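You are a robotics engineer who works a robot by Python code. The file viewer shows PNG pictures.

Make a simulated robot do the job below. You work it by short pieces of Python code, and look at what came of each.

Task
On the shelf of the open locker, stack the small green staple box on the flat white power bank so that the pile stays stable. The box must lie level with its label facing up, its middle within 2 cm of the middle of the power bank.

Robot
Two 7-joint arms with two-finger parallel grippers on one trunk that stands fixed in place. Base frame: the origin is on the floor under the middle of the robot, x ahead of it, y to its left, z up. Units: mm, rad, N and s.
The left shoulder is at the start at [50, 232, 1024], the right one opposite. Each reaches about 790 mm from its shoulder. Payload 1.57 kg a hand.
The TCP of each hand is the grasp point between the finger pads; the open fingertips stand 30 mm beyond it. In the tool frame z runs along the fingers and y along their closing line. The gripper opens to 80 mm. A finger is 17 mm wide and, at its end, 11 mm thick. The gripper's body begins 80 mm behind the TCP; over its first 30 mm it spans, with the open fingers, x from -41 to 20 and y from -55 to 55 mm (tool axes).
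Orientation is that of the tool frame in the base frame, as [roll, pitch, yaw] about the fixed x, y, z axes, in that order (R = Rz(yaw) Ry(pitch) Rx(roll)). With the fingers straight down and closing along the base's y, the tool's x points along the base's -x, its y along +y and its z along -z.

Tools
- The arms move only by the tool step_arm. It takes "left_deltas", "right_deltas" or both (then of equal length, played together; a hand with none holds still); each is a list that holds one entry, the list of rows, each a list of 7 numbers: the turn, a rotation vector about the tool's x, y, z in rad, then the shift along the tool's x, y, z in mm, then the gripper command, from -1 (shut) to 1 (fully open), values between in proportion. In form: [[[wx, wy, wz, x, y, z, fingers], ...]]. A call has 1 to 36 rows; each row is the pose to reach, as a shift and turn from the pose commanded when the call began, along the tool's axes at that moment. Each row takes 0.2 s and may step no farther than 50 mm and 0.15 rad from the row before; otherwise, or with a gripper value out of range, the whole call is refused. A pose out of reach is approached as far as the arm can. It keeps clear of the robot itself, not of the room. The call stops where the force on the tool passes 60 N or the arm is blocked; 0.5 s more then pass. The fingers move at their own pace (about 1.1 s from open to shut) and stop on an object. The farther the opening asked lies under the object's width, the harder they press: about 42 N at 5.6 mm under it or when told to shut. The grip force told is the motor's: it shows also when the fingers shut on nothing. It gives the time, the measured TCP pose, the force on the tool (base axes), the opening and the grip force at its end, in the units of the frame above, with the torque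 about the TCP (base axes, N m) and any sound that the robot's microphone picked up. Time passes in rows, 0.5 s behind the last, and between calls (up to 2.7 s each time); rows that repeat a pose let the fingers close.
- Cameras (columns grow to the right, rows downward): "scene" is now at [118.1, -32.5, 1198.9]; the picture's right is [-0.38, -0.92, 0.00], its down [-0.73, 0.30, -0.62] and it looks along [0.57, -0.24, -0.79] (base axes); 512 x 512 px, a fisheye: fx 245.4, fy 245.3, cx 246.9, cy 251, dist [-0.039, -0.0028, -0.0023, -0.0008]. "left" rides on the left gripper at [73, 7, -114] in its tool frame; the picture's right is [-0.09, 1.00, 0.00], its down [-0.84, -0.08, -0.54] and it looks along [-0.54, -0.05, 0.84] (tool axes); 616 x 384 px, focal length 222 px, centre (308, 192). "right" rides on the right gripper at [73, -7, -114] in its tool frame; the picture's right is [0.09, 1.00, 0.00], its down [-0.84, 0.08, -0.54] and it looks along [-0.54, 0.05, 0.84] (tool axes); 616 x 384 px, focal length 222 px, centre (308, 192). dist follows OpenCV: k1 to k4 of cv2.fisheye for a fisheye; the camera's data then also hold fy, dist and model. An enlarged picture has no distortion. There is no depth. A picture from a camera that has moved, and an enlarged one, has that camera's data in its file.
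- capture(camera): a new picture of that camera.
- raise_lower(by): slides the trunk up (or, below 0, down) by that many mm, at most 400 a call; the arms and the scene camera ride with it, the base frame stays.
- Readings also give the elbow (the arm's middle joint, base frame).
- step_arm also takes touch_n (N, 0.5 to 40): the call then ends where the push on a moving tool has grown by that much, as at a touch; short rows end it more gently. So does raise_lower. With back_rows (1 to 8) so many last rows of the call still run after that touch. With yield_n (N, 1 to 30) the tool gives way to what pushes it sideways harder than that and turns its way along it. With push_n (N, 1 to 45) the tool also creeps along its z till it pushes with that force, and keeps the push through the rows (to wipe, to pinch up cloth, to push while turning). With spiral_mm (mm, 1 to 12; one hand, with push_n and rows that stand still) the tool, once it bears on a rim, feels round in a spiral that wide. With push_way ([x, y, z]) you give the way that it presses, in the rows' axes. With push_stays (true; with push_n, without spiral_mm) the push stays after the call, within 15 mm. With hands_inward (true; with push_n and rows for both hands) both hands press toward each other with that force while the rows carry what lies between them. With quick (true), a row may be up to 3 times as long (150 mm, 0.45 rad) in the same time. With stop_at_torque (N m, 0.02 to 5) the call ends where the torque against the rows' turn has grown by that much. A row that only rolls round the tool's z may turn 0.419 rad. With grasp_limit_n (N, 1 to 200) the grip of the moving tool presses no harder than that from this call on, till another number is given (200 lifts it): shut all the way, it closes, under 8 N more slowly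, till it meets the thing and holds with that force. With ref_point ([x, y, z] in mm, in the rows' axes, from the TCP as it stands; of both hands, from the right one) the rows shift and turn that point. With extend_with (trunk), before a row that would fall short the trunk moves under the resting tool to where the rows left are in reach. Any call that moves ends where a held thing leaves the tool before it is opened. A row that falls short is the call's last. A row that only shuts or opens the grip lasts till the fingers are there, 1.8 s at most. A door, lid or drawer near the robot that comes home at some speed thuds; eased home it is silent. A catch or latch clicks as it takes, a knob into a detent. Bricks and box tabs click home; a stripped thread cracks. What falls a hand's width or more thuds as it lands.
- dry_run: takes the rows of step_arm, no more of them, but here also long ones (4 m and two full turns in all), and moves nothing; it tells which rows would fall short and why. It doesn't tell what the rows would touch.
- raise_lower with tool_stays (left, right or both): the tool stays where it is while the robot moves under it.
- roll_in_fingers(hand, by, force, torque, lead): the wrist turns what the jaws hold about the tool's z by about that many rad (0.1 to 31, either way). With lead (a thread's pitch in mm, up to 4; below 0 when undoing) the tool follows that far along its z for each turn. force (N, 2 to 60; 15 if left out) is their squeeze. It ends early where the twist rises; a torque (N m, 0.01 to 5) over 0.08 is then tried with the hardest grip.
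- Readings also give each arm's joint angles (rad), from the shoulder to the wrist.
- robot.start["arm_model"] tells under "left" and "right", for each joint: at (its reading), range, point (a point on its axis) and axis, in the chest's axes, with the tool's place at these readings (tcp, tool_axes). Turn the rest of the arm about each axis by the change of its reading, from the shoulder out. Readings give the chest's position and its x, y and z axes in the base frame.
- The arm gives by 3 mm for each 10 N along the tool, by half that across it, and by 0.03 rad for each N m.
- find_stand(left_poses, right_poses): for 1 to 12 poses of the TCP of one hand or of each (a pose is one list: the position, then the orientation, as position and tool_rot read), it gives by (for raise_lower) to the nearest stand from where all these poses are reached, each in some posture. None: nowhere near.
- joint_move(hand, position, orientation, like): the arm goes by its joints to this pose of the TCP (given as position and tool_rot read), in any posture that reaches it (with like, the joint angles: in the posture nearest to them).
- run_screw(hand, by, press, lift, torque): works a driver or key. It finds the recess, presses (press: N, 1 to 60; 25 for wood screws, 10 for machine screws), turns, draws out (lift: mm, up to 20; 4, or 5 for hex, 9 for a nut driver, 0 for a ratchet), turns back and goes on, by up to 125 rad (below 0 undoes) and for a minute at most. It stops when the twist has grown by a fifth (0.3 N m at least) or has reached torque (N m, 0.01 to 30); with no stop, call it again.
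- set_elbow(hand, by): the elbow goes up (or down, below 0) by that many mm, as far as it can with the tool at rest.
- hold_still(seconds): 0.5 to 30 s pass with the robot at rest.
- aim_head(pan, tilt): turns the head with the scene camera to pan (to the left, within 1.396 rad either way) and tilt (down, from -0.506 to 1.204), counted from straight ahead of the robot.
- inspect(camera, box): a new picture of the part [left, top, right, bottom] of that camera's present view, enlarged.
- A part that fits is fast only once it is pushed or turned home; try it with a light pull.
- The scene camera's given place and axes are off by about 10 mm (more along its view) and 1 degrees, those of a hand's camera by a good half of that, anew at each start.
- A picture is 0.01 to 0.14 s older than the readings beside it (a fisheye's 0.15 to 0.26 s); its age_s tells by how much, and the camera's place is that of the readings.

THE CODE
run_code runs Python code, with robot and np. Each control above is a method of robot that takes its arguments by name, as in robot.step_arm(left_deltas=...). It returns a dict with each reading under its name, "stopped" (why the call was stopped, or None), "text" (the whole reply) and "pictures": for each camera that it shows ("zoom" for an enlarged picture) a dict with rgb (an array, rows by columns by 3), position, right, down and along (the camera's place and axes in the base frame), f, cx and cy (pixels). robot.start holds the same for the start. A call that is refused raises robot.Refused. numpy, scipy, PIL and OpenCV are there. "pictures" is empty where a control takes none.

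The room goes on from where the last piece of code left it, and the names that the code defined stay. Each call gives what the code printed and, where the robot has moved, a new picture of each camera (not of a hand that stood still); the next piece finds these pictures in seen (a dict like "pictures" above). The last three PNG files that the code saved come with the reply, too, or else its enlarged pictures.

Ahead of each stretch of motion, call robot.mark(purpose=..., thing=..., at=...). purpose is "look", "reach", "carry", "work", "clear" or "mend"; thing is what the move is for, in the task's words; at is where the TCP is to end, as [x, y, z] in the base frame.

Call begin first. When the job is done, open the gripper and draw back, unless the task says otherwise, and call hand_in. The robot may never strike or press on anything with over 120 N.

Request:
begin()

```text
The code runs in /workdir/runs/start0.
clock: 0.0
left_position: [300.6, 303.6, 1034.7]
left_tool_rot: [-3.141, 0.001, 3.141]
left_contact_force: [0.8, 0.5, 0.3]
left_wrist_torque: [-0.04, -0.02, -0.02]
left_gripper_width: 80.1
left_gripper_force: 0.1
left_joint angles: [2.379, 1.199, -1.672, 2.023, -0.986, 2.011, -2.199]
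left_elbow: [139.2, 498.8, 1112.0]
right_position: [306.3, -347.3, 1046.3]
right_tool_rot: [-3.142, 0.0, 3.139]
right_contact_force: [-0.4, -0.5, -0.4]
right_wrist_torque: [-0.03, 0.0, -0.01]
right_gripper_width: 79.9
right_gripper_force: 0.0
right_joint angles: [-0.002, 2.08, 0.522, 1.925, -0.895, 1.81, -2.562]
right_elbow: [67.5, -482.5, 1175.4]
trunk travel left (down, up): [-192.0, 250.0]
chest position: [-0.2, -0.2, 1023.8]
chest axes: [[1.0, 0.0, 0.0], [0.0, 1.0, 0.0], [0.0, 0.0, 1.0]]
head pan, tilt: [-0.394, 0.904]
at 0 s; pictures: scene, right, left
```

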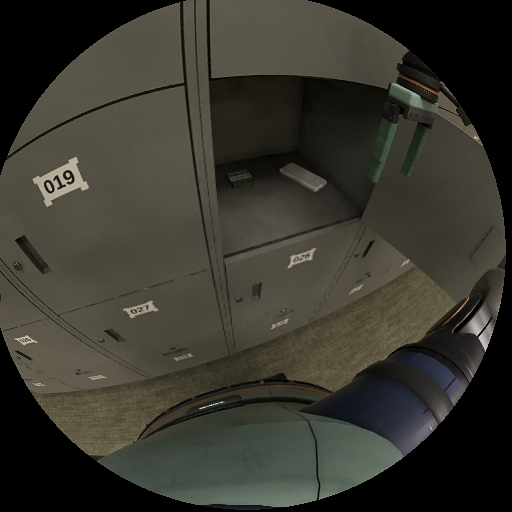

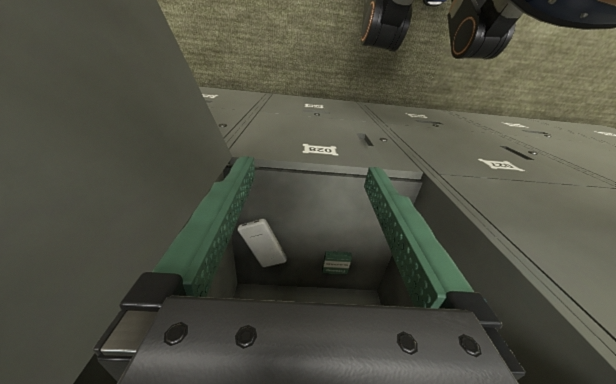

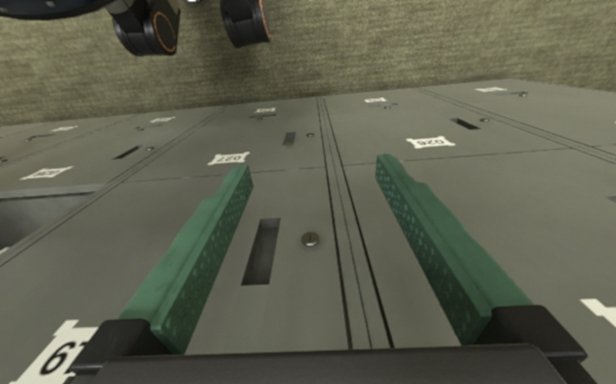

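```python
from PIL import Image
s=robot.start
print(s.keys())
for k,p in s['pictures'].items():
    print(k,{a:(b if a!='rgb' else b.shape) for a,b in p.items()})
print(s['arm_model'])
z1=robot.inspect(camera='scene',box=[190,60,400,270])
z2=robot.inspect(camera='scene',box=[215,120,335,240])
z3=robot.inspect(camera='right',box=[225,190,375,300])
for z in (z1,z2,z3):
    p=z['pictures']['zoom'];print({a:(b if a!='rgb' else b.shape) for a,b in p.items()})
```

```text
dict_keys(['stopped', 'text', 'clock', 'left_position', 'left_tool_rot', 'left_contact_force', 'left_wrist_torque', 'left_gripper_width', 'left_gripper_force', 'left_joint angles', 'left_elbow', 'right_position', 'right_tool_rot', 'right_contact_force', 'right_wrist_torque', 'right_gripper_width', 'right_gripper_force', 'right_joint angles', 'right_elbow', 'trunk travel left (down, up)', 'chest position', 'chest axes', 'head pan, tilt', 'pictures', 'arm_model'])
scene {'position': array([ 118.1,  -32.5, 1198.9]), 'right': array([-0.3847, -0.923 ,  0.    ]), 'down': array([-0.7256,  0.3024, -0.6181]), 'along': array([ 0.5705, -0.2378, -0.7861]), 'f': 245.4, 'cx': 246.9, 'cy': 251.0, 'fy': 245.3, 'dist': array([-0.039 , -0.0028, -0.0023, -0.0008]), 'model': 'fisheye', 'age_s': 0.232, 'rgb': (512, 512, 3)}
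right {'position': array([ 233.4, -353.7, 1159.9]), 'right': array([-0.091 ,  0.9959,  0.002 ]), 'down': array([0.8365, 0.0754, 0.5427]), 'along': array([ 0.5403,  0.0511, -0.8399]), 'f': 222.0, 'cx': 308.0, 'cy': 192.0, 'age_s': 0.102, 'rgb': (384, 616, 3)}
left {'position': array([ 227.3,  311.1, 1149.6]), 'right': array([ 0.0922,  0.9957, -0.0024]), 'down': array([ 0.8359, -0.0761,  0.5436]), 'along': array([ 0.5411, -0.0522, -0.8393]), 'f': 222.0, 'cx': 308.0, 'cy': 192.0, 'age_s': 0.11, 'rgb': (384, 616, 3)}
{'left': {'at': [2.37923, 1.19974, -1.67133, 2.02231, -0.98594, 2.00992, -2.19946], 'range': [[-1.15192, 2.96706], [-0.40143, 2.56563], [-2.56563, 2.56563], [0.03491, 2.51327], [-2.86234, 2.86234], [-2.00713, 2.00713], [-3.00197, 3.00197]], 'point': [[50.0, 167.7, 0.0], [50.0, 232.1, 0.0], [72.1, 314.4, 23.2], [138.0, 499.3, 89.3], [197.3, 446.3, 138.1], [300.4, 304.5, 220.8], [300.4, 304.4, 165.8]], 'axis': [[0.0, -1.0, 0.0], [-0.7232, 0.0, 0.6906], [-0.2505, -0.9319, -0.2623], [0.6549, 0.0364, -0.7548], [-0.5322, 0.7313, -0.4265], [0.8089, 0.588, -0.0012], [0.0001, 0.0019, 1.0]], 'slides': [False, False, False, False, False, False, False], 'tcp': [300.4, 304.1, 10.8], 'tool_axes': [[-1.0, 0.0002, 0.0001], [0.0002, 1.0, -0.0019], [-0.0001, -0.0019, -1.0]]}, 'right': {'at': [-0.00227, 2.08008, 0.52133, 1.9251, -0.89553, 1.80991, -2.56249], 'range': [[-1.15192, 2.96706], [-0.40143, 2.56563], [-2.56563, 2.56563], [0.03491, 2.51327], [-2.86234, 2.86234], [-2.00713, 2.00713], [-3.00197, 3.00197]], 'point': [[50.0, -167.7, 0.0], [50.0, -232.1, 0.0], [50.1, -309.2, 43.1], [67.7, -484.4, 152.2], [147.9, -450.7, 186.0], [305.7, -347.8, 231.9], [305.7, -347.8, 176.9]], 'axis': [[0.0, -1.0, 0.0], [-1.0, 0.0, 0.0022], [0.0011, -0.8731, 0.4875], [-0.4964, 0.4228, 0.7582], [0.8138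, 0.5306, 0.2369], [-0.5461, 0.8377, -0.0002], [0.0002, -0.0002, -1.0]], 'slides': [False, False, False, False, False, False, False], 'tcp': [305.7, -347.9, 21.9], 'tool_axes': [[-1.0, 0.0014, -0.0002], [0.0014, 1.0, -0.0002], [0.0002, -0.0002, -1.0]]}}
{'position': array([ 118.1,  -32.5, 1198.9]), 'right': array([-0.3847, -0.923 ,  0.    ]), 'down': array([-0.7256,  0.3024, -0.6181]), 'along': array([ 0.5705, -0.2378, -0.7861]), 'f': 351.8, 'cx': 119.3, 'cy': 479.7, 'age_s': 0.232, 'rgb': (512, 512, 3)}
{'position': array([ 118.1,  -32.5, 1198.9]), 'right': array([-0.3847, -0.923 ,  0.    ]), 'down': array([-0.7256,  0.3024, -0.6181]), 'along': array([ 0.5705, -0.2378, -0.7861]), 'f': 864.9, 'cx': 134.3, 'cy': 550.9, 'age_s': 0.232, 'rgb': (512, 512, 3)}
{'position': array([ 233.4, -353.7, 1159.9]), 'right': array([-0.091 ,  0.9959,  0.002 ]), 'down': array([0.8365, 0.0754, 0.5427]), 'along': array([ 0.5403,  0.0511, -0.8399]), 'f': 774.8, 'cx': 335.9, 'cy': 7.0, 'age_s': 0.102, 'rgb': (384, 616, 3)}
at 0 s; pictures: 002_zoom.png, 003_zoom.png, 004_zoom.png
```

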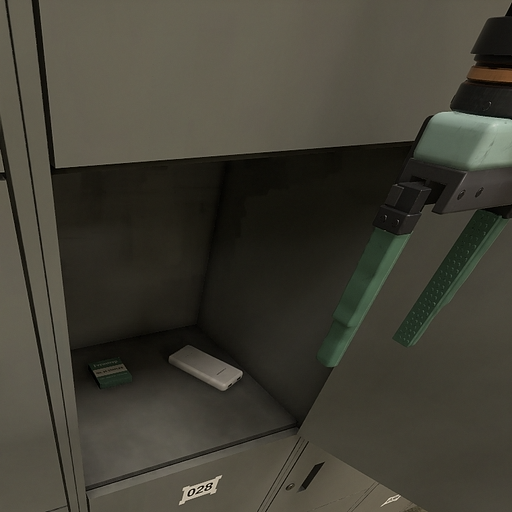

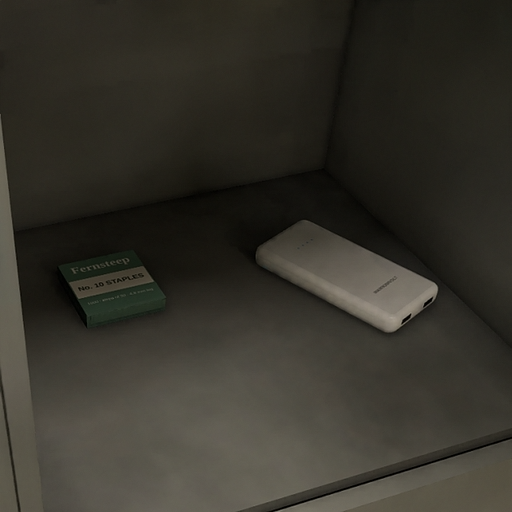

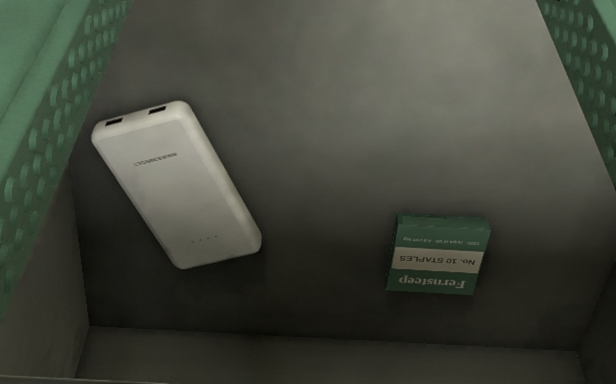

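```python
import cv2
def bright(p,name,g=0.6,sc=1.5):
    a=(255*(p['rgb']/255.)**g).astype(np.uint8)
    a=cv2.resize(a,None,fx=sc,fy=sc,interpolation=cv2.INTER_CUBIC)
    Image.fromarray(a).save(name)
A1=z1['pictures']['zoom'];A2=z2['pictures']['zoom'];B1=z3['pictures']['zoom']
B2=robot.inspect(camera='right',box=[160,100,480,300])['pictures']['zoom']
bright(A2,'a.png',sc=2);bright(B1,'b.png',sc=2);bright(B2,'c.png',sc=2)
```

```text
at 0 s; pictures: a.png, b.png, c.png
```

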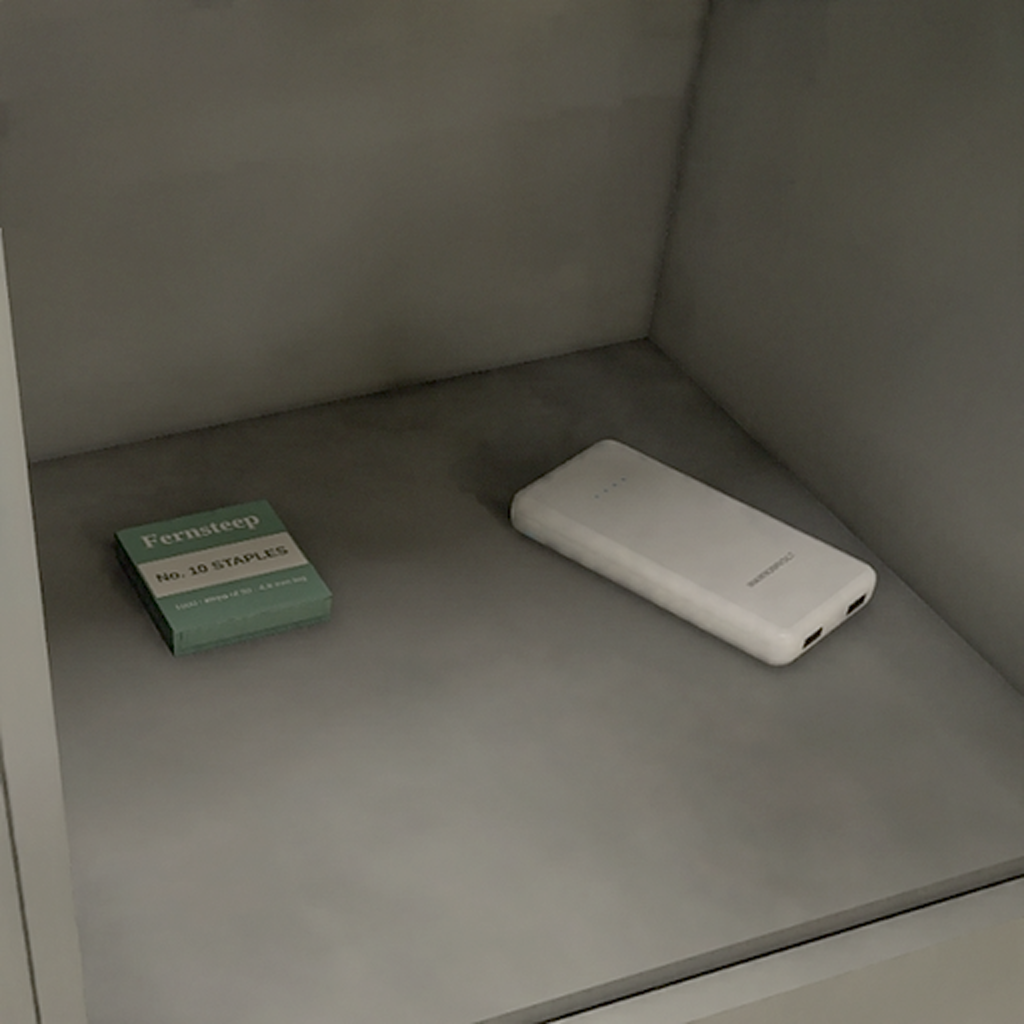

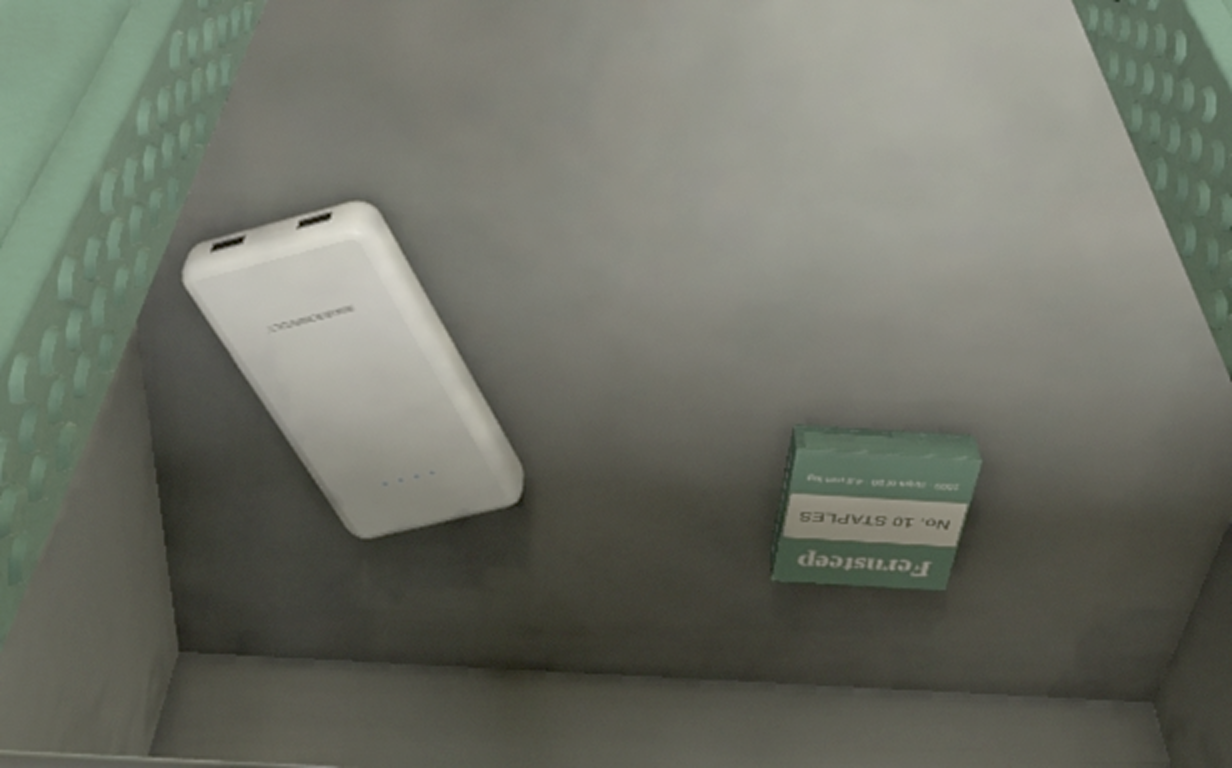

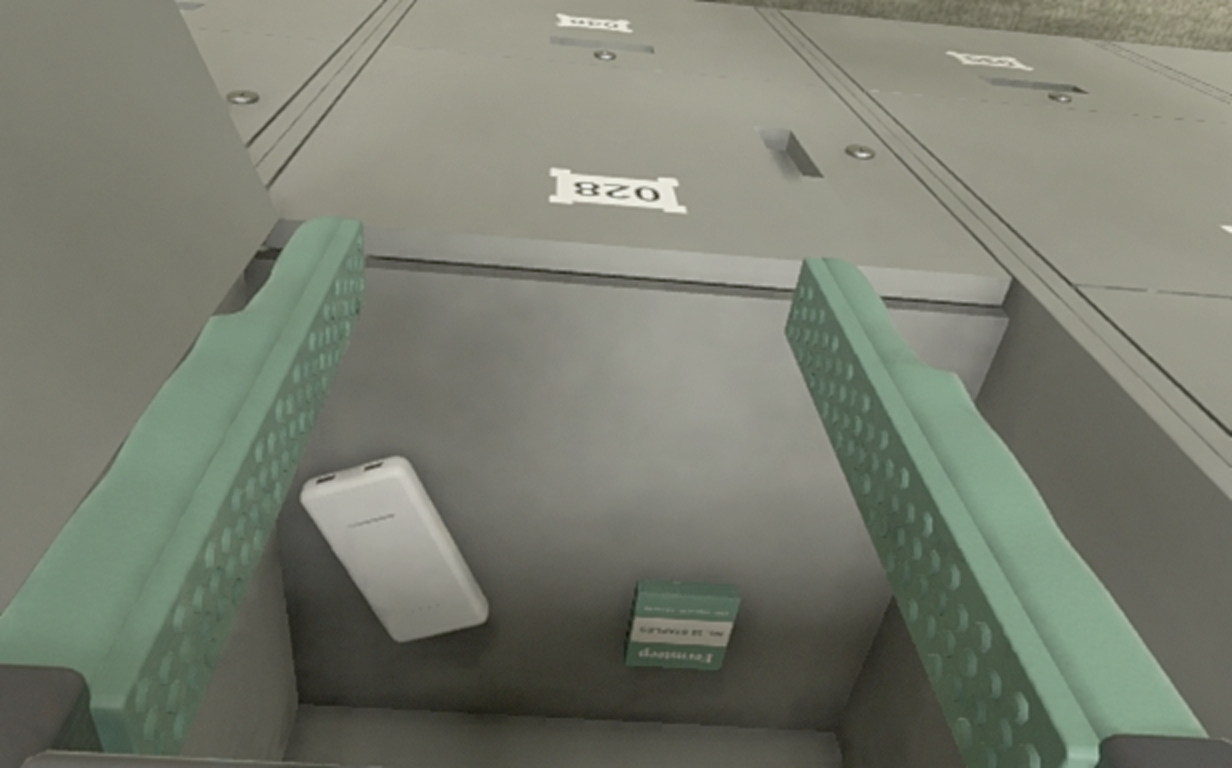

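```python
np.set_printoptions(precision=3,suppress=True,linewidth=150)
def ray(p,u,v):
    if p.get('model')=='fisheye':
        K=np.array([[p['f'],0,p['cx']],[0,p['fy'],p['cy']],[0,0,1]])
        x,y=cv2.fisheye.undistortPoints(np.array([[[u,v]]],float),K,np.array(p['dist']))[0,0]
    else:
        x=(u-p['cx'])/p['f'];y=(v-p['cy'])/p['f']
    d=x*p['right']+y*p['down']+p['along']
    return np.array(p['position'],float),d/np.linalg.norm(d)
def tri(*rs):
    A=np.zeros((3,3));b=np.zeros(3)
    for o,d in rs:
        M=np.eye(3)-np.outer(d,d);A+=M;b+=M@o
    X=np.linalg.solve(A,b)
    return X,[round(float(np.linalg.norm(np.cross(X-o,d))),1) for o,d in rs]
def plane(r,ax,val):
    o,d=r;return o+d*(val-o[ax])/d[ax]
def proj(p,X):
    d=np.array(X)-p['position'];z=d@p['along']
    return np.array([p['cx']+p['f']*(d@p['right'])/z,p['cy']+p['f']*(d@p['down'])/z])
pairs={'box far left':((116,533),(946,589)),'box far right':((267,501),(774,580)),'box near right':((332,596),(795,448)),'box near left':((173,633),(980,459)),
'box near left bot':((175,655),(974,437)),'box near right bot':((329,620),(794,426)),
'corner':((648,337),(179,651)),'port1':((813,637),(314,219)),'port2':((856,604),(228,244)),'led1':((597,496),(432,473)),'led4':((624,480),(385,484)),'text':((771,569),(311,319))}
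for k,(a,b) in pairs.items():
    print(k,*tri(ray(A2,a[0]/2,a[1]/2),ray(B1,b[0]/2,b[1]/2)))
print('028',*tri(ray(A1,200.5,490),ray(B2,617/2,191/2)))
bright(A1,'a.png',sc=2)
S0=s['pictures']['scene'];R0=s['pictures']['right'];L0=s['pictures']['left']
bright(S0,'b.png',sc=2);bright(R0,'c.png',sc=2)
```

```text
box far left [ 703.908 -209.563  796.951] [2.5, 2.5]
box far right [ 700.599 -273.387  798.634] [3.5, 3.5]
box near right [ 636.671 -274.118  794.345] [3.1, 3.1]
box near left [ 639.155 -209.327  792.989] [2.3, 2.3]
box near left bot [ 639.394 -209.674  782.726] [2.5, 2.5]
box near right bot [ 637.858 -273.551  782.96 ] [3.4, 3.4]
corner [ 767.972 -492.212  792.097] [5.3, 5.3]
port1 [ 548.049 -434.616  792.263] [5.2, 5.2]
port2 [ 558.905 -461.08   793.281] [5.7, 5.7]
led1 [ 648.573 -396.258  802.41 ] [4.5, 4.5]
led4 [ 654.367 -411.942  802.886] [4.8, 4.8]
text [ 580.734 -434.67   801.729] [5.2, 5.2]
028 [ 413.469 -309.928  693.801] [5.5, 5.5]
at 0 s; pictures: a.png, b.png, c.png
```

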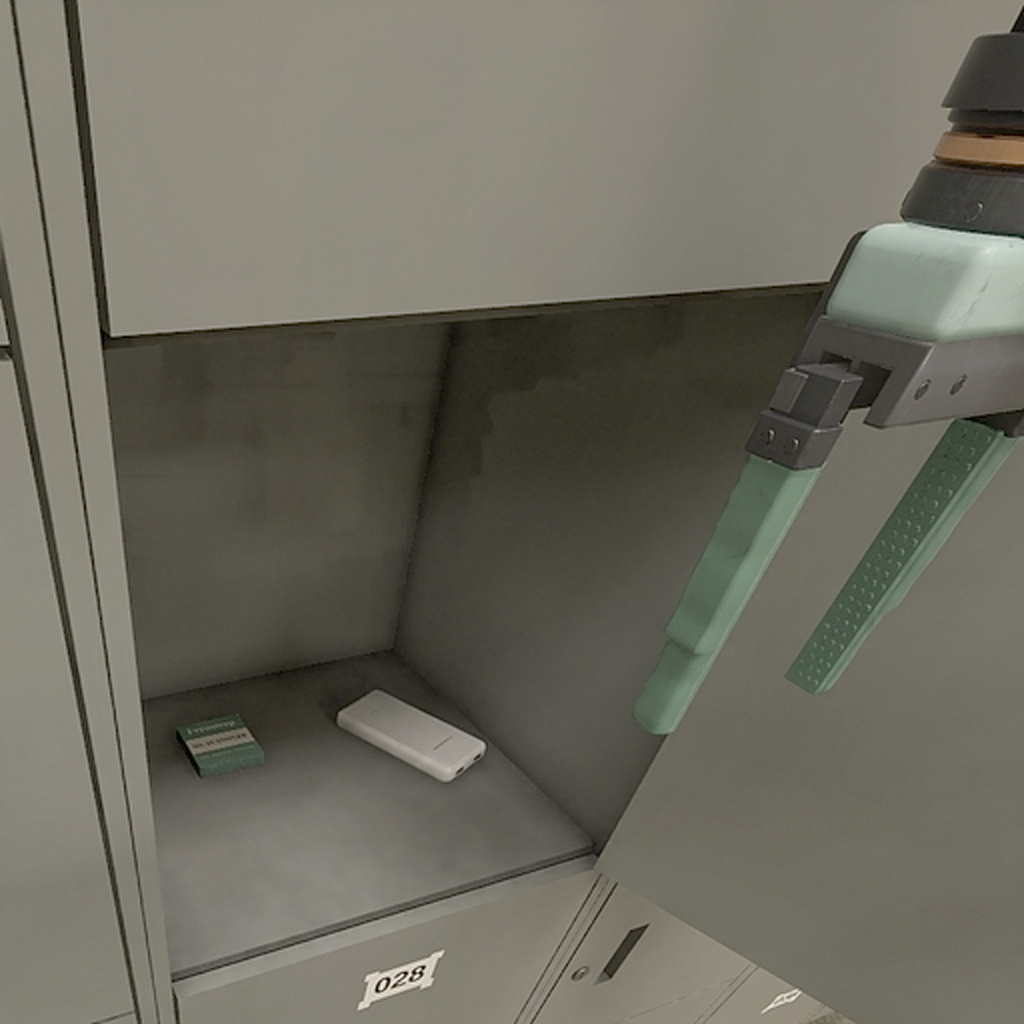

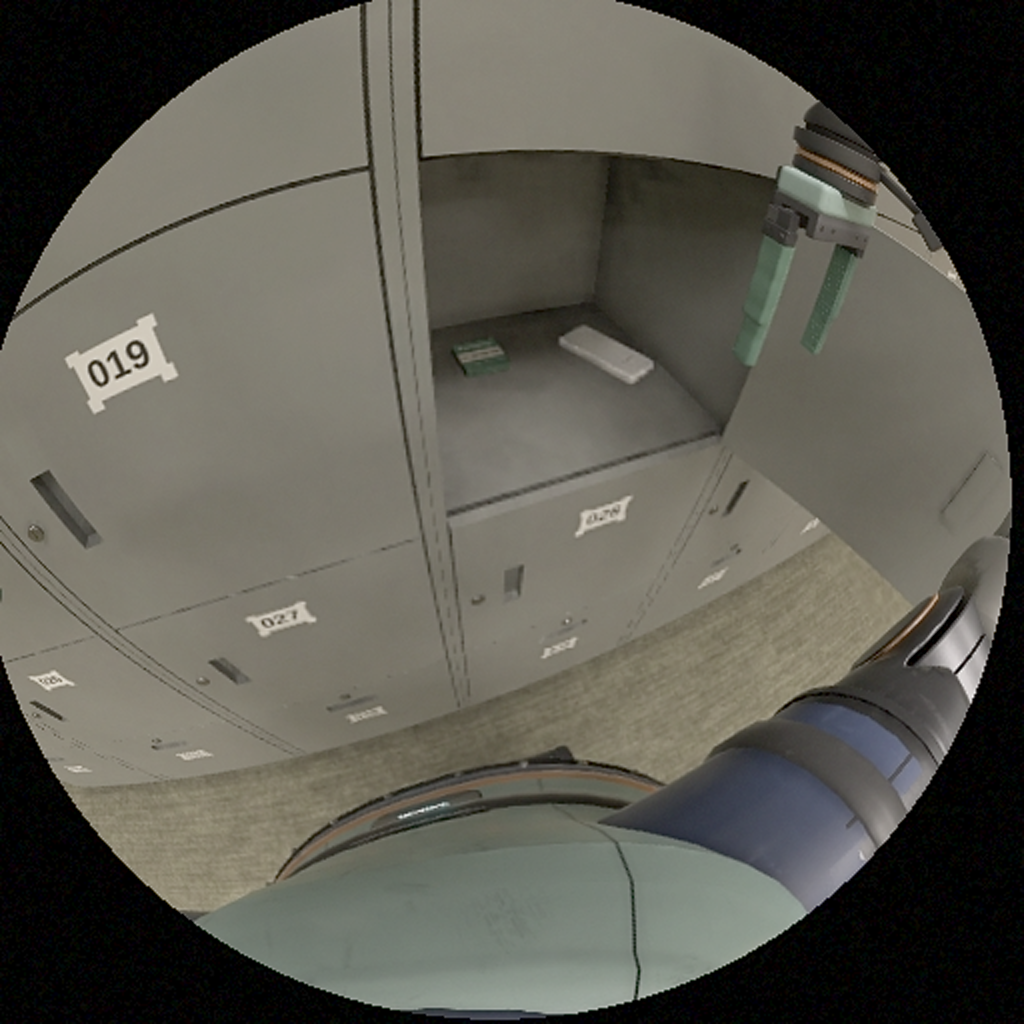

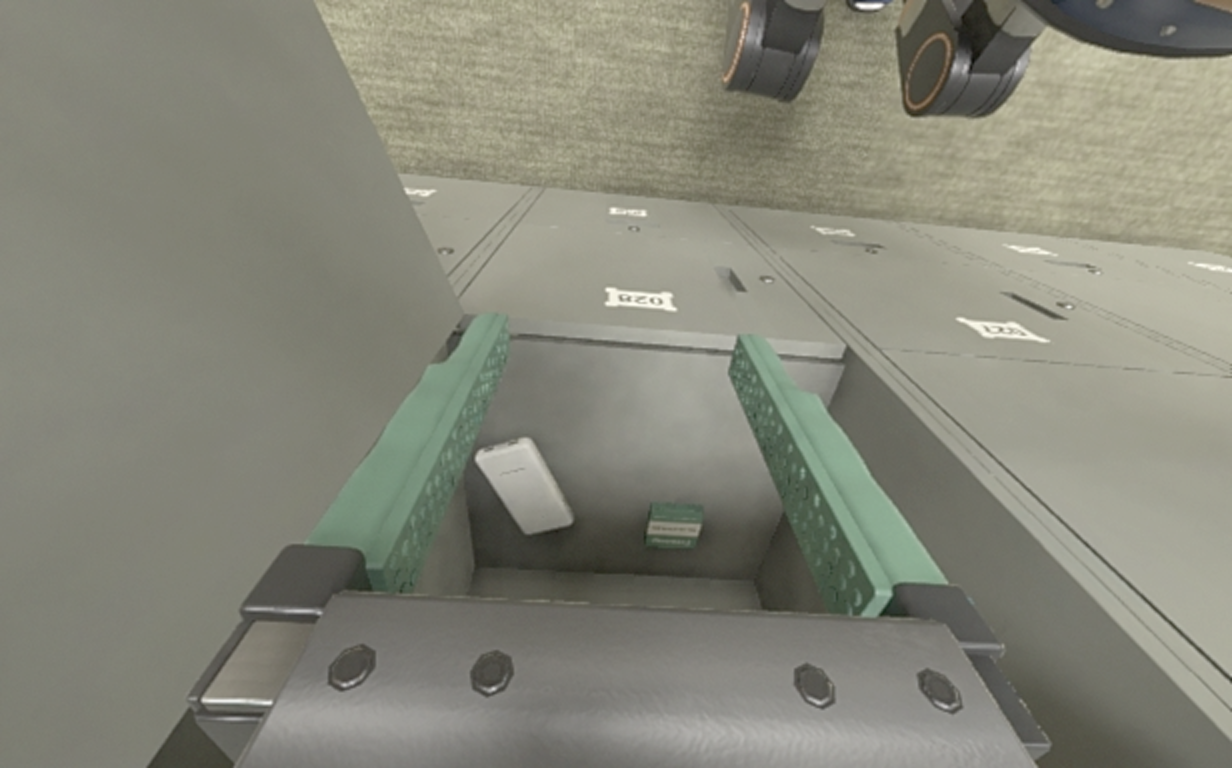

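```python
print('door top front left',tri(ray(A1,176/2,997/2),ray(B2,1013/2,277/2)))
print('shelf front left',tri(ray(A1,172/2,972/2),ray(B2,1006/2,318/2)))
print('lock',tri(ray(S0,478/2,599/2),ray(B2,860/2,152/2)))
print('lock2',tri(ray(A1,580/2,973/2),ray(B2,242/2,97/2)))
print('027',tri(ray(S0,281/2,618/2),ray(R0,1002/2,330/2),ray(L0,229,159)),tri(ray(R0,1002/2,330/2),ray(L0,229,159)))
print('028',tri(ray(B2,617/2,191/2),ray(L0,47,173)))
for x in (405,415):
    print(x)
    for n,uv in {'top left':(110,336),'top right':(825,283),'bot left':(176,997),'bot right':(594,868)}.items():
        print(n,plane(ray(A1,uv[0]/2,uv[1]/2),0,x))
for uv in [(179,651),(1154,702),(140,340),(1225,530)]:
    print(plane(ray(B1,uv[0]/2,uv[1]/2),2,783))
for uv in [(1006,318),(1013,277),(280,220),(250,262)]:
    print(plane(ray(B2,uv[0]/2,uv[1]/2),2,783))
print('door bottom')
for uv in [(727,445),(830,532),(912,602)]:
    print(plane(ray(S0,uv[0]/2,uv[1]/2),2,778))
print('door top')
for uv in [(880,230),(962,290)]:
    print(plane(ray(S0,uv[0]/2,uv[1]/2),2,1040))
```

```text
door top front left (array([ 417.198, -105.818,  767.677]), [1.0, 1.0])
shelf front left (array([ 433.75 , -108.611,  779.156]), [2.4, 2.4])
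lock (array([ 417.704, -131.828,  580.766]), [2.4, 2.4])
lock2 (array([ 413.655, -560.91 ,  577.821]), [7.5, 7.5])
027 (array([418.568, 116.023, 693.827]), [2.1, 1.4, 1.2]) (array([418.497, 114.769, 693.098]), [0.4, 0.4])
028 (array([ 413.884, -309.132,  700.281]), [2.6, 2.6])
405
top left [ 405.    -107.824 1145.607]
top right [ 405.    -425.488 1140.791]
bot left [ 405.    -103.227  783.655]
bot right [ 405.    -485.809  768.46 ]
415
top left [ 415.    -110.45  1143.749]
top right [ 415.    -439.186 1138.765]
bot left [ 415.    -105.692  769.181]
bot right [ 415.    -501.609  753.457]
[ 790.774 -496.915  783.   ]
[ 789.86  -105.209  783.   ]
[ 621.245 -496.288  783.   ]
[ 683.5   -106.579  783.   ]
[ 434.341 -109.737  783.   ]
[ 411.022 -114.977  783.   ]
[ 412.816 -475.716  783.   ]
[ 436.774 -492.481  783.   ]
door bottom
[ 393.177 -484.479  778.   ]
[ 215.135 -534.219  778.   ]
[  63.474 -595.842  778.   ]
door top
[  647.186 -1265.764  1040.   ]
[  394.138 -1330.532  1040.   ]
at 0 s; pictures: none, as the robot has not moved
```

```python
from scipy.spatial.transform import Rotation as Rot, Slerp
from scipy.optimize import least_squares
M=s['arm_model']['right']
def fk(q,chest=np.array([-0.2,-0.2,1023.8])):
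    R=np.eye(3);t=np.zeros(3);pts=[]
    for i in range(7):
        p=np.array(M['point'][i]);a=np.array(M['axis'][i]);a=a/np.linalg.norm(a)
        pts.append(R@p+t+chest)
        Ri=Rot.from_rotvec(a*(q[i]-M['at'][i])).as_matrix()
        t=R@(p-Ri@p)+t;R=R@Ri
    return R@np.array(M['tcp'])+t+chest,R@np.array(M['tool_axes']).T,np.array(pts)
def Rtool(tilt,yaw,flip=False):
    R0_=np.array([[-1,0,0],[0,1,0],[0,0,-1.]])
    if flip:R0_=np.array([[1,0,0],[0,-1,0],[0,0,-1.]])
    return Rot.from_euler('z',yaw,degrees=True).as_matrix()@Rot.from_euler('y',-tilt,degrees=True).as_matrix()@R0_
lo,hi=np.array(M['range']).T
def ik(P,R,q0,ez=None,w=0.5,bounded=True):
    def f(q):
        p,r,pts=fk(q)
        e=[*(p-P),*(300*Rot.from_matrix(r@R.T).as_rotvec()),*(w*(q-q0))]
        if ez is not None:e.append(0.3*(pts[3][2]-ez))
        return e
    r=least_squares(f,np.clip(q0,lo+1e-3,hi-1e-3),bounds=(lo,hi) if bounded else (-np.inf,np.inf))
    return r.x,np.linalg.norm(r.fun[:6])
q0=np.array(M['at'])
for P,yaw in (((660,-241,812),0),((605,-421,830),0),((605,-421,830),-15)):
  for tilt in (30,):
    q=q0.copy()
    for ez in (1130,1080,1030,980,930,880):
        q,e=ik(np.array(P),Rtool(tilt,yaw),q,ez,bounded=False)
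        print(P,yaw,tilt,ez,q,round(e,1),fk(q)[2][3])
def pose(r):
    return np.array(r['right_position'],float),Rot.from_euler('xyz',r['right_tool_rot']).as_matrix()
def row(P0,R0,P,R,g):
    return [*map(float,Rot.from_matrix(R0.T@R).as_rotvec()),*map(float,R0.T@(np.array(P)-P0)),float(g)]
P0,Rr0=pose(s)
for flip in (False,True):
    rows=[row(P0,Rr0,(380,-290,900),Rtool(20,0)@Rot.from_euler('z',1.6 if flip else 0).as_matrix(),1),row(P0,Rr0,(600,-241,870),Rtool(30,0,flip),1),row(P0,Rr0,(660,-241,812),Rtool(30,0,flip),1),row(P0,Rr0,(605,-421,830),Rtool(30,-15,flip),1)]
    print(robot.dry_run(right_deltas=[rows]))
```

```text
(660, -241, 812) 0 30 1130 [-1.125  2.841  0.466  1.164 -0.977  0.541 -2.575] 0.0 [ 313.736 -311.025 1129.977]
(660, -241, 812) 0 30 1080 [-1.315  2.639  0.961  1.164 -1.504  0.802 -2.432] 0.0 [ 309.946 -359.957 1080.029]
(660, -241, 812) 0 30 1030 [-1.532  2.56   1.39   1.164 -1.803  1.01  -2.454] 0.0 [ 306.682 -377.582 1030.02 ]
(660, -241, 812) 0 30 980 [-1.76   2.566  1.813  1.164 -2.062  1.194 -2.532] 0.0 [ 303.743 -376.28   980.019]
(660, -241, 812) 0 30 930 [-1.974  2.658  2.244  1.164 -2.343  1.366 -2.663] 0.0 [ 301.136 -355.464  930.022]
(660, -241, 812) 0 30 880 [-2.158  2.892  2.77   1.164 -2.765  1.533 -2.914] 0.0 [ 299.158 -297.796  880.051]
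(605, -421, 830) 0 30 1130 [-0.978  2.371  0.431  1.283 -0.994  0.581 -2.978] 0.0 [ 240.033 -431.472 1129.983]
(605, -421, 830) 0 30 1080 [-1.195  2.192  0.91   1.283 -1.407  0.8   -2.845] 0.0 [ 225.668 -462.61  1080.028]
(605, -421, 830) 0 30 1030 [-1.519  2.117  1.449  1.283 -1.674  0.999 -2.837] 0.0 [ 219.752 -473.571 1030.029]
(605, -421, 830) 0 30 980 [-1.87   2.147  2.006  1.283 -1.907  1.189 -2.885] 0.0 [ 220.208 -469.321  980.028]
(605, -421, 830) 0 30 930 [-2.136  2.278  2.503  1.283 -2.157  1.379 -2.983] 0.0 [ 227.633 -448.436  930.024]
(605, -421, 830) 0 30 880 [-2.28   2.535  2.987  1.283 -2.519  1.586 -3.182] 0.0 [ 247.569 -397.686  880.038]
(605, -421, 830) -15 30 1130 [-0.994  2.392  0.488  1.323 -1.304  0.655 -2.454] 0.0 [ 245.446 -426.15  1129.998]
(605, -421, 830) -15 30 1080 [-1.212  2.223  0.947  1.324 -1.621  0.884 -2.418] 0.0 [ 233.313 -456.567 1080.024]
(605, -421, 830) -15 30 1030 [-1.523  2.153  1.455  1.324 -1.849  1.08  -2.457] 0.0 [ 228.129 -467.447 1030.026]
(605, -421, 830) -15 30 980 [-1.854  2.18   1.978  1.324 -2.061  1.259 -2.535] 0.0 [ 228.293 -463.294  980.025]
(605, -421, 830) -15 30 930 [-2.115  2.303  2.453  1.324 -2.298  1.431 -2.658] 0.0 [ 234.27  -442.8    930.022]
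(605, -421, 830) -15 30 880 [-2.272  2.542  2.911  1.324 -2.634  1.604 -2.873] 0.0 [ 250.101 -394.607  880.033]
{'stopped': None, 'text': 'right hand would fall short: row 3, 4 (row 3: joint 1, 2 at its end (1 is at the shoulder); short by 44.0 mm and 0.0 rad; another posture of the arm reaches the last pose; with extend_with the robot looks for a place from which the rows are in reach)', 'right hand would fall short': 'row 3, 4 (row 3: joint 1, 2 at its end (1 is at the shoulder); short by 44.0 mm and 0.0 rad; another posture of the arm reaches the last pose; with extend_with the robot looks for a place from which the rows are in reach)', 'pictures': {}}
{'stopped': None, 'text': 'right hand would fall short: row 3, 4 (row 3: joint 1, 2 at its end (1 is at the shoulder); short by 45.0 mm and 0.0 rad; another posture of the arm reaches the last pose; with extend_with the robot looks for a place from which the rows are in reach)', 'right hand would fall short': 'row 3, 4 (row 3: joint 1, 2 at its end (1 is at the shoulder); short by 45.0 mm and 0.0 rad; another posture of the arm reaches the last pose; with extend_with the robot looks for a place from which the rows are in reach)', 'pictures': {}}
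at 0 s; pictures: scene
```

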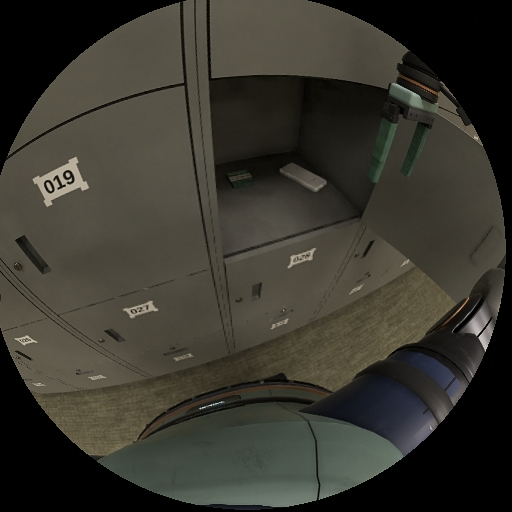

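```python
for uv in [(462,315),(400,182),(313,0)]:
    print(plane(ray(R0,uv[0]/2,uv[1]/2),2,775))
def best(P,R,dz,qi):
    # posture with largest margin at joints 1,2
    ch=np.array([0,0,1023.8+dz])
    def f(q):
        p,r,pts=fk(q,ch)
        return [*(p-P),*(300*Rot.from_matrix(r@R.T).as_rotvec()),20*((q[0]-lo[0])-(hi[1]-q[1]))]
    r=least_squares(f,qi);return r.x,fk(r.x,ch)[2]
for tilt in (30,35,40,45,50):
    for dz in (0,-60,-100,-140,-180):
        R=Rtool(tilt,0);P=np.array([668,-241,790])-30*R[:,2]
        q,pts=best(P,R,dz,np.array([-1.1,2.5,0.9,1.2,-1.5,0.8,-2.4]))
        print(tilt,dz,q,'margin',round(q[0]-lo[0],3),pts[3],pts[5])
E=robot.inspect(camera='scene',box=[370,30,490,190])['pictures']['zoom'];bright(E,'a.png',sc=2)
E2=robot.inspect(camera='scene',box=[340,180,510,380])['pictures']['zoom'];bright(E2,'b.png',sc=2)
```

```text
[ 417.278 -481.056  775.   ]
[ 305.584 -519.19   775.   ]
[ 197.848 -557.436  775.   ]
30 0 [-1.24   2.653  0.843  1.215 -1.434  0.747 -2.409] margin -0.088 [ 306.917 -357.081 1098.011] [ 548.038 -240.94   997.868]
30 -60 [-1.193  2.607  0.996  1.211 -1.452  0.92  -2.468] margin -0.041 [ 297.435 -367.851 1050.296] [ 548.037 -240.941  997.868]
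30 -100 [-1.178  2.592  1.113  1.182 -1.47   1.042 -2.511] margin -0.026 [ 294.042 -370.712 1015.257] [ 548.037 -240.941  997.867]
30 -140 [-1.179  2.592  1.25   1.13  -1.505  1.171 -2.556] margin -0.027 [ 293.712 -369.661  977.691] [ 548.036 -240.942  997.867]
30 -180 [-1.199  2.613  1.425  1.051 -1.575  1.313 -2.609] margin -0.047 [ 297.241 -363.664  937.058] [ 548.036 -240.942  997.867]
35 0 [-1.211  2.624  0.795  1.323 -1.606  0.651 -2.226] margin -0.059 [ 301.115 -365.322 1103.341] [ 530.378 -240.938  986.622]
35 -60 [-1.156  2.57   0.938  1.329 -1.57   0.816 -2.33 ] margin -0.004 [ 289.44  -377.912 1056.22 ] [ 530.378 -240.939  986.622]
35 -100 [-1.135  2.549  1.044  1.307 -1.556  0.932 -2.392] margin 0.017 [ 284.505 -382.249 1021.763] [ 530.377 -240.94   986.622]
35 -140 [-1.128  2.542  1.165  1.264 -1.557  1.052 -2.452] margin 0.024 [ 282.503 -383.113  985.147] [ 530.377 -240.941  986.621]
35 -180 [-1.138  2.551  1.309  1.198 -1.581  1.182 -2.512] margin 0.014 [ 284.016 -379.99   946.265] [ 530.376 -240.941  986.621]
40 0 [-1.191  2.604  0.75   1.415 -1.829  0.58  -2.   ] margin -0.039 [ 296.829 -371.176 1106.667] [ 513.766 -240.934  973.88 ]
40 -60 [-1.128  2.542  0.885  1.43  -1.728  0.73  -2.164] margin 0.024 [ 282.961 -385.617 1060.213] [ 513.766 -240.937  973.88 ]
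40 -100 [-1.101  2.515  0.985  1.415 -1.679  0.836 -2.254] margin 0.051 [ 276.481 -391.312 1026.231] [ 513.765 -240.938  973.879]
40 -140 [-1.088  2.502  1.095  1.38  -1.647  0.948 -2.335] margin 0.064 [ 272.86  -393.755  990.268] [ 513.765 -240.939  973.879]
40 -180 [-1.089  2.503  1.222  1.324 -1.635  1.067 -2.409] margin 0.063 [ 272.579 -392.686  952.451] [ 513.764 -240.94   973.879]
45 0 [-1.179  2.592  0.705  1.491 -2.098  0.542 -1.732] margin -0.027 [ 294.193 -374.82  1108.265] [ 498.327 -240.93   959.738]
45 -60 [-1.108  2.522  0.834  1.516 -1.926  0.666 -1.966] margin 0.044 [ 278.137 -391.217 1062.638] [ 498.327 -240.934  959.738]
45 -100 [-1.075  2.489  0.929  1.508 -1.838  0.759 -2.091] margin 0.077 [ 270.083 -398.255 1029.11 ] [ 498.327 -240.936  959.738]
45 -140 [-1.055  2.469  1.033  1.481 -1.771  0.859 -2.198] margin 0.096 [ 264.832 -402.142  993.65 ] [ 498.326 -240.937  959.738]
45 -180 [-1.049  2.463  1.149  1.434 -1.725  0.967 -2.293] margin 0.103 [ 262.827 -402.763  956.552] [ 498.326 -240.939  959.737]
50 0 [-1.175  2.589  0.66   1.553 -2.386  0.543 -1.448] margin -0.023 [ 293.299 -376.33  1108.281] [ 484.179 -240.926  944.304]
50 -60 [-1.095  2.509  0.785  1.589 -2.159  0.63  -1.738] margin 0.056 [ 275.101 -394.824 1063.722] [ 484.179 -240.93   944.305]
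50 -100 [-1.057  2.47   0.875  1.589 -2.033  0.704 -1.9  ] margin 0.095 [ 265.44  -403.249 1030.699] [ 484.179 -240.933  944.305]
50 -140 [-1.031  2.444  0.974  1.569 -1.929  0.789 -2.039] margin 0.121 [ 258.52  -408.55   995.687] [ 484.179 -240.935  944.304]
50 -180 [-1.018  2.432  1.083  1.531 -1.85   0.883 -2.158] margin 0.134 [ 254.791 -410.698  959.114] [ 484.178 -240.937  944.304]
at 0 s; pictures: a.png, b.png
```

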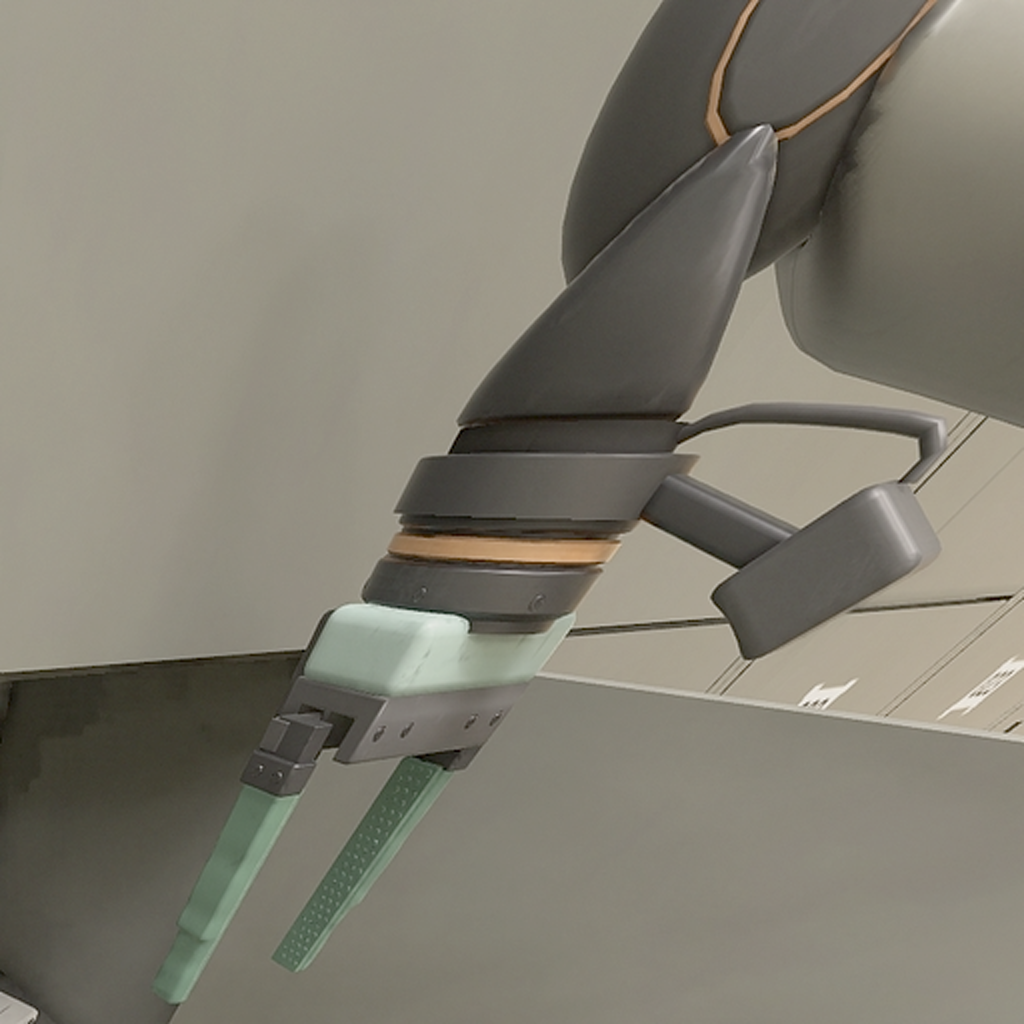

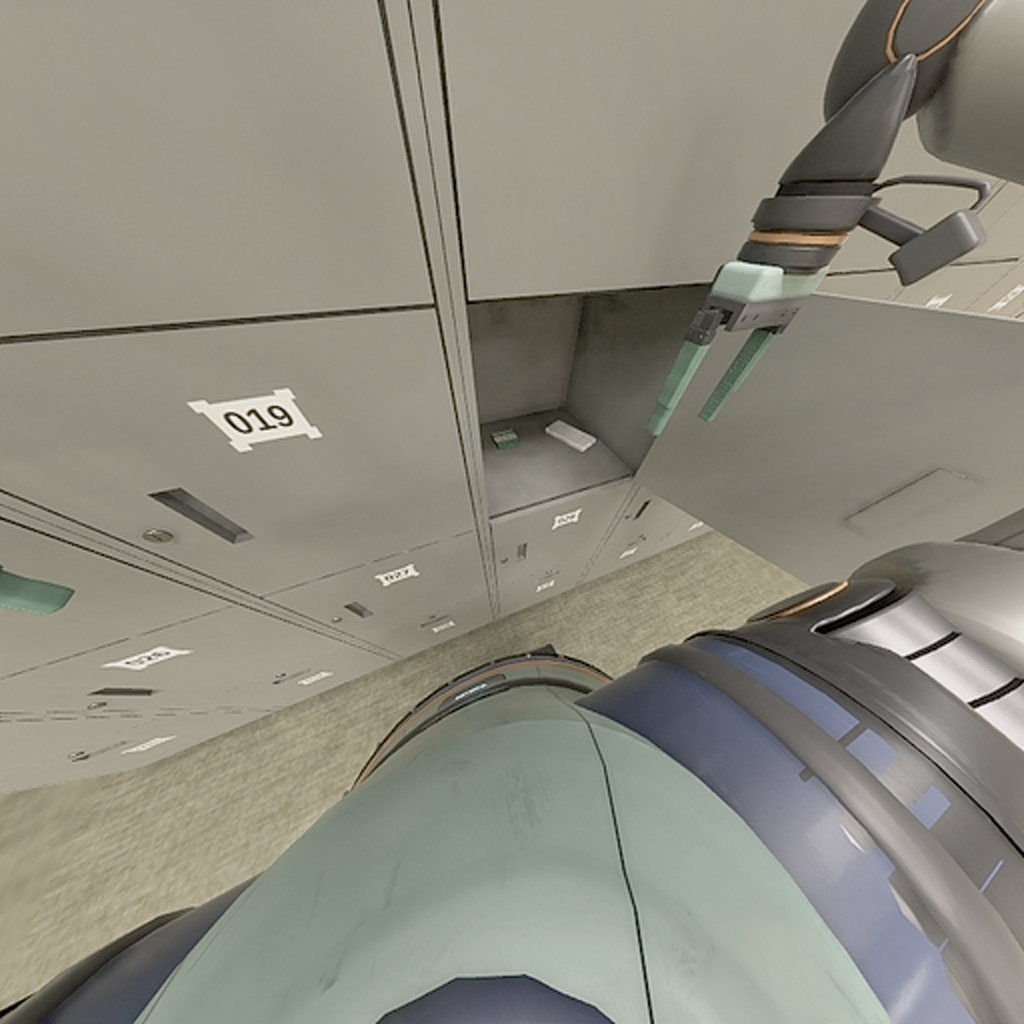

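```python
def doordist(p):
    a=np.array([417,-481.]);b=np.array([198,-550.]);d=(b-a)/np.linalg.norm(b-a);n=np.array([d[1],-d[0]])
    return float((p[:2]-a)@n)
def sim(q,poses,dz,n=20):
    ch=np.array([0,0,1023.8+dz]);q=q.copy()
    for P,R in poses:
        p0,r0,_=fk(q,ch);sl=Slerp([0,1],Rot.from_matrix([r0,R]));md=1e9
        for t in np.linspace(0,1,n+1)[1:]:
            Pt=p0+(np.array(P)-p0)*t;Rt=sl(t).as_matrix()
            for it in range(3):
                p,r,pts=fk(q,ch)
                e=np.r_[Pt-p,300*Rot.from_matrix(Rt@r.T).as_rotvec()]
                J=np.zeros((6,7))
                for i in range(7):
                    dq=q.copy();dq[i]+=1e-4;p2,r2,_=fk(dq,ch)
                    J[:,i]=np.r_[p2-p,300*Rot.from_matrix(r2@r.T).as_rotvec()]/1e-4
                from scipy.optimize import lsq_linear
                q=q+lsq_linear(np.vstack([J,np.eye(7)*2]),np.r_[e,np.zeros(7)],bounds=(lo+0.02-q,hi-0.02-q)).x
            md=min(md,doordist(pts[3]))
        print(np.round(P),q,'elbow',pts[3].round(),'wrist',pts[5].round(),'door',round(md))
for dz in (-160,-185):
  for yawb in (-10,-20):
    Rg=Rtool(40,0);Pg=np.array([668,-241,790])-30*Rg[:,2]
    Rb=Rtool(40,yawb);Pb=np.array([612,-421,808])-30*Rb[:,2]
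    poses=[(Pg+[-60,0,55],Rg),(Pg,Rg),(Pg+[-10,0,45],Rg),(Pb+[0,0,25],Rb),(Pb,Rb),(Pb+[-60,20,50],Rb),((350,-320,900),Rtool(20,-10))]
    print(dz,yawb);sim(q0,poses,dz)
    print(robot.dry_run(right_deltas=[[row(P0+[0,0,dz],Rr0,P,R,1) for P,R in poses]])['text'])
```

```text
-160 -10
[ 589. -241.  868.] [-0.628  2.546  0.718  1.58  -1.314  0.872 -2.341] elbow [ 210. -387. 1058.] wrist [ 454. -241. 1029.] door 104
[ 649. -241.  813.] [-0.985  2.546  0.977  1.355 -1.52   0.91  -2.371] elbow [ 267. -384.  994.] wrist [ 514. -241.  974.] door 138
[ 639. -241.  858.] [-0.913  2.543  1.013  1.337 -1.458  1.    -2.427] elbow [ 257. -384. 1010.] wrist [ 504. -241. 1019.] door 138
[ 593. -418.  856.] [-0.786  2.172  0.916  1.413 -1.526  1.058 -2.567] elbow [ 186. -466.  982.] wrist [ 460. -394. 1017.] door 84
[ 593. -418.  831.] [-0.814  2.149  0.894  1.457 -1.567  1.008 -2.528] elbow [ 185. -470.  974.] wrist [ 460. -394.  992.] door 80
[ 533. -398.  881.] [-0.604  2.048  0.912  1.675 -1.583  1.208 -2.448] elbow [ 145. -486.  980.] wrist [ 400. -374. 1042.] door 77
[ 350 -320  900] [-0.296  1.967  1.006  2.047 -1.181  1.743 -2.182] elbow [  98. -497.  984.] wrist [ 279. -307. 1097.] door 76
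every row is in reach
-160 -20
[ 589. -241.  868.] [-0.628  2.546  0.718  1.58  -1.314  0.872 -2.341] elbow [ 210. -387. 1058.] wrist [ 454. -241. 1029.] door 104
[ 649. -241.  813.] [-0.985  2.546  0.977  1.355 -1.52   0.91  -2.371] elbow [ 267. -384.  994.] wrist [ 514. -241.  974.] door 138
[ 639. -241.  858.] [-0.913  2.543  1.013  1.337 -1.458  1.    -2.427] elbow [ 257. -384. 1010.] wrist [ 504. -241. 1019.] door 138
[ 594. -414.  856.] [-0.766  2.245  0.863  1.426 -1.597  1.101 -2.319] elbow [ 195. -453.  996.] wrist [ 467. -368. 1017.] door 94
[ 594. -414.  831.] [-0.794  2.224  0.841  1.469 -1.64   1.056 -2.271] elbow [ 195. -457.  988.] wrist [ 467. -368.  992.] door 90
[ 534. -394.  881.] [-0.582  2.131  0.855  1.686 -1.633  1.247 -2.212] elbow [ 154. -474.  998.] wrist [ 407. -348. 1042.] door 86
[ 350 -320  900] [-0.265  1.975  0.968  2.047 -1.173  1.729 -2.188] elbow [  95. -496.  987.] wrist [ 279. -307. 1097.] door 81
every row is in reach
-185 -10
[ 589. -241.  868.] [-0.619  2.546  0.768  1.527 -1.277  0.941 -2.394] elbow [ 208. -386. 1035.] wrist [ 454. -241. 1029.] door 104
[ 649. -241.  813.] [-0.979  2.546  1.042  1.316 -1.504  0.98  -2.418] elbow [ 266. -383.  972.] wrist [ 514. -241.  974.] door 139
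[ 639. -241.  858.] [-0.925  2.546  1.104  1.283 -1.464  1.084 -2.471] elbow [ 258. -383.  984.] wrist [ 504. -241. 1019.] door 139
[ 593. -418.  856.] [-0.81   2.18   1.022  1.362 -1.532  1.142 -2.605] elbow [ 190. -464.  957.] wrist [ 460. -394. 1017.] door 85
[ 593. -418.  831.] [-0.837  2.152  1.002  1.413 -1.568  1.094 -2.566] elbow [ 188. -469.  948.] wrist [ 460. -394.  992.] door 80
[ 533. -398.  881.] [-0.644  2.062  1.028  1.618 -1.573  1.288 -2.485] elbow [ 151. -484.  956.] wrist [ 400. -374. 1042.] door 77
[ 350 -320  900] [-0.357  1.997  1.127  1.971 -1.161  1.815 -2.193] elbow [ 106. -493.  965.] wrist [ 279. -307. 1097.] door 77
every row is in reach
-185 -20
[ 589. -241.  868.] [-0.619  2.546  0.768  1.527 -1.277  0.941 -2.394] elbow [ 208. -386. 1035.] wrist [ 454. -241. 1029.] door 104
[ 649. -241.  813.] [-0.979  2.546  1.042  1.316 -1.504  0.98  -2.418] elbow [ 266. -383.  972.] wrist [ 514. -241.  974.] door 139
[ 639. -241.  858.] [-0.925  2.546  1.104  1.283 -1.464  1.084 -2.471] elbow [ 258. -383.  984.] wrist [ 504. -241. 1019.] door 139
[ 594. -414.  856.] [-0.789  2.247  0.969  1.374 -1.602  1.184 -2.366] elbow [ 198. -452.  970.] wrist [ 467. -368. 1017.] door 94
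[ 594. -414.  831.] [-0.816  2.22   0.948  1.426 -1.641  1.141 -2.321] elbow [ 197. -457.  961.] wrist [ 467. -368.  992.] door 89
[ 534. -394.  881.] [-0.621  2.137  0.972  1.629 -1.626  1.33  -2.259] elbow [ 159. -472.  972.] wrist [ 407. -348. 1042.] door 86
[ 350 -320  900] [-0.332  2.003  1.096  1.971 -1.155  1.804 -2.198] elbow [ 104. -492.  968.] wrist [ 279. -307. 1097.] door 82
every row is in reach
at 0 s; pictures: scene
```

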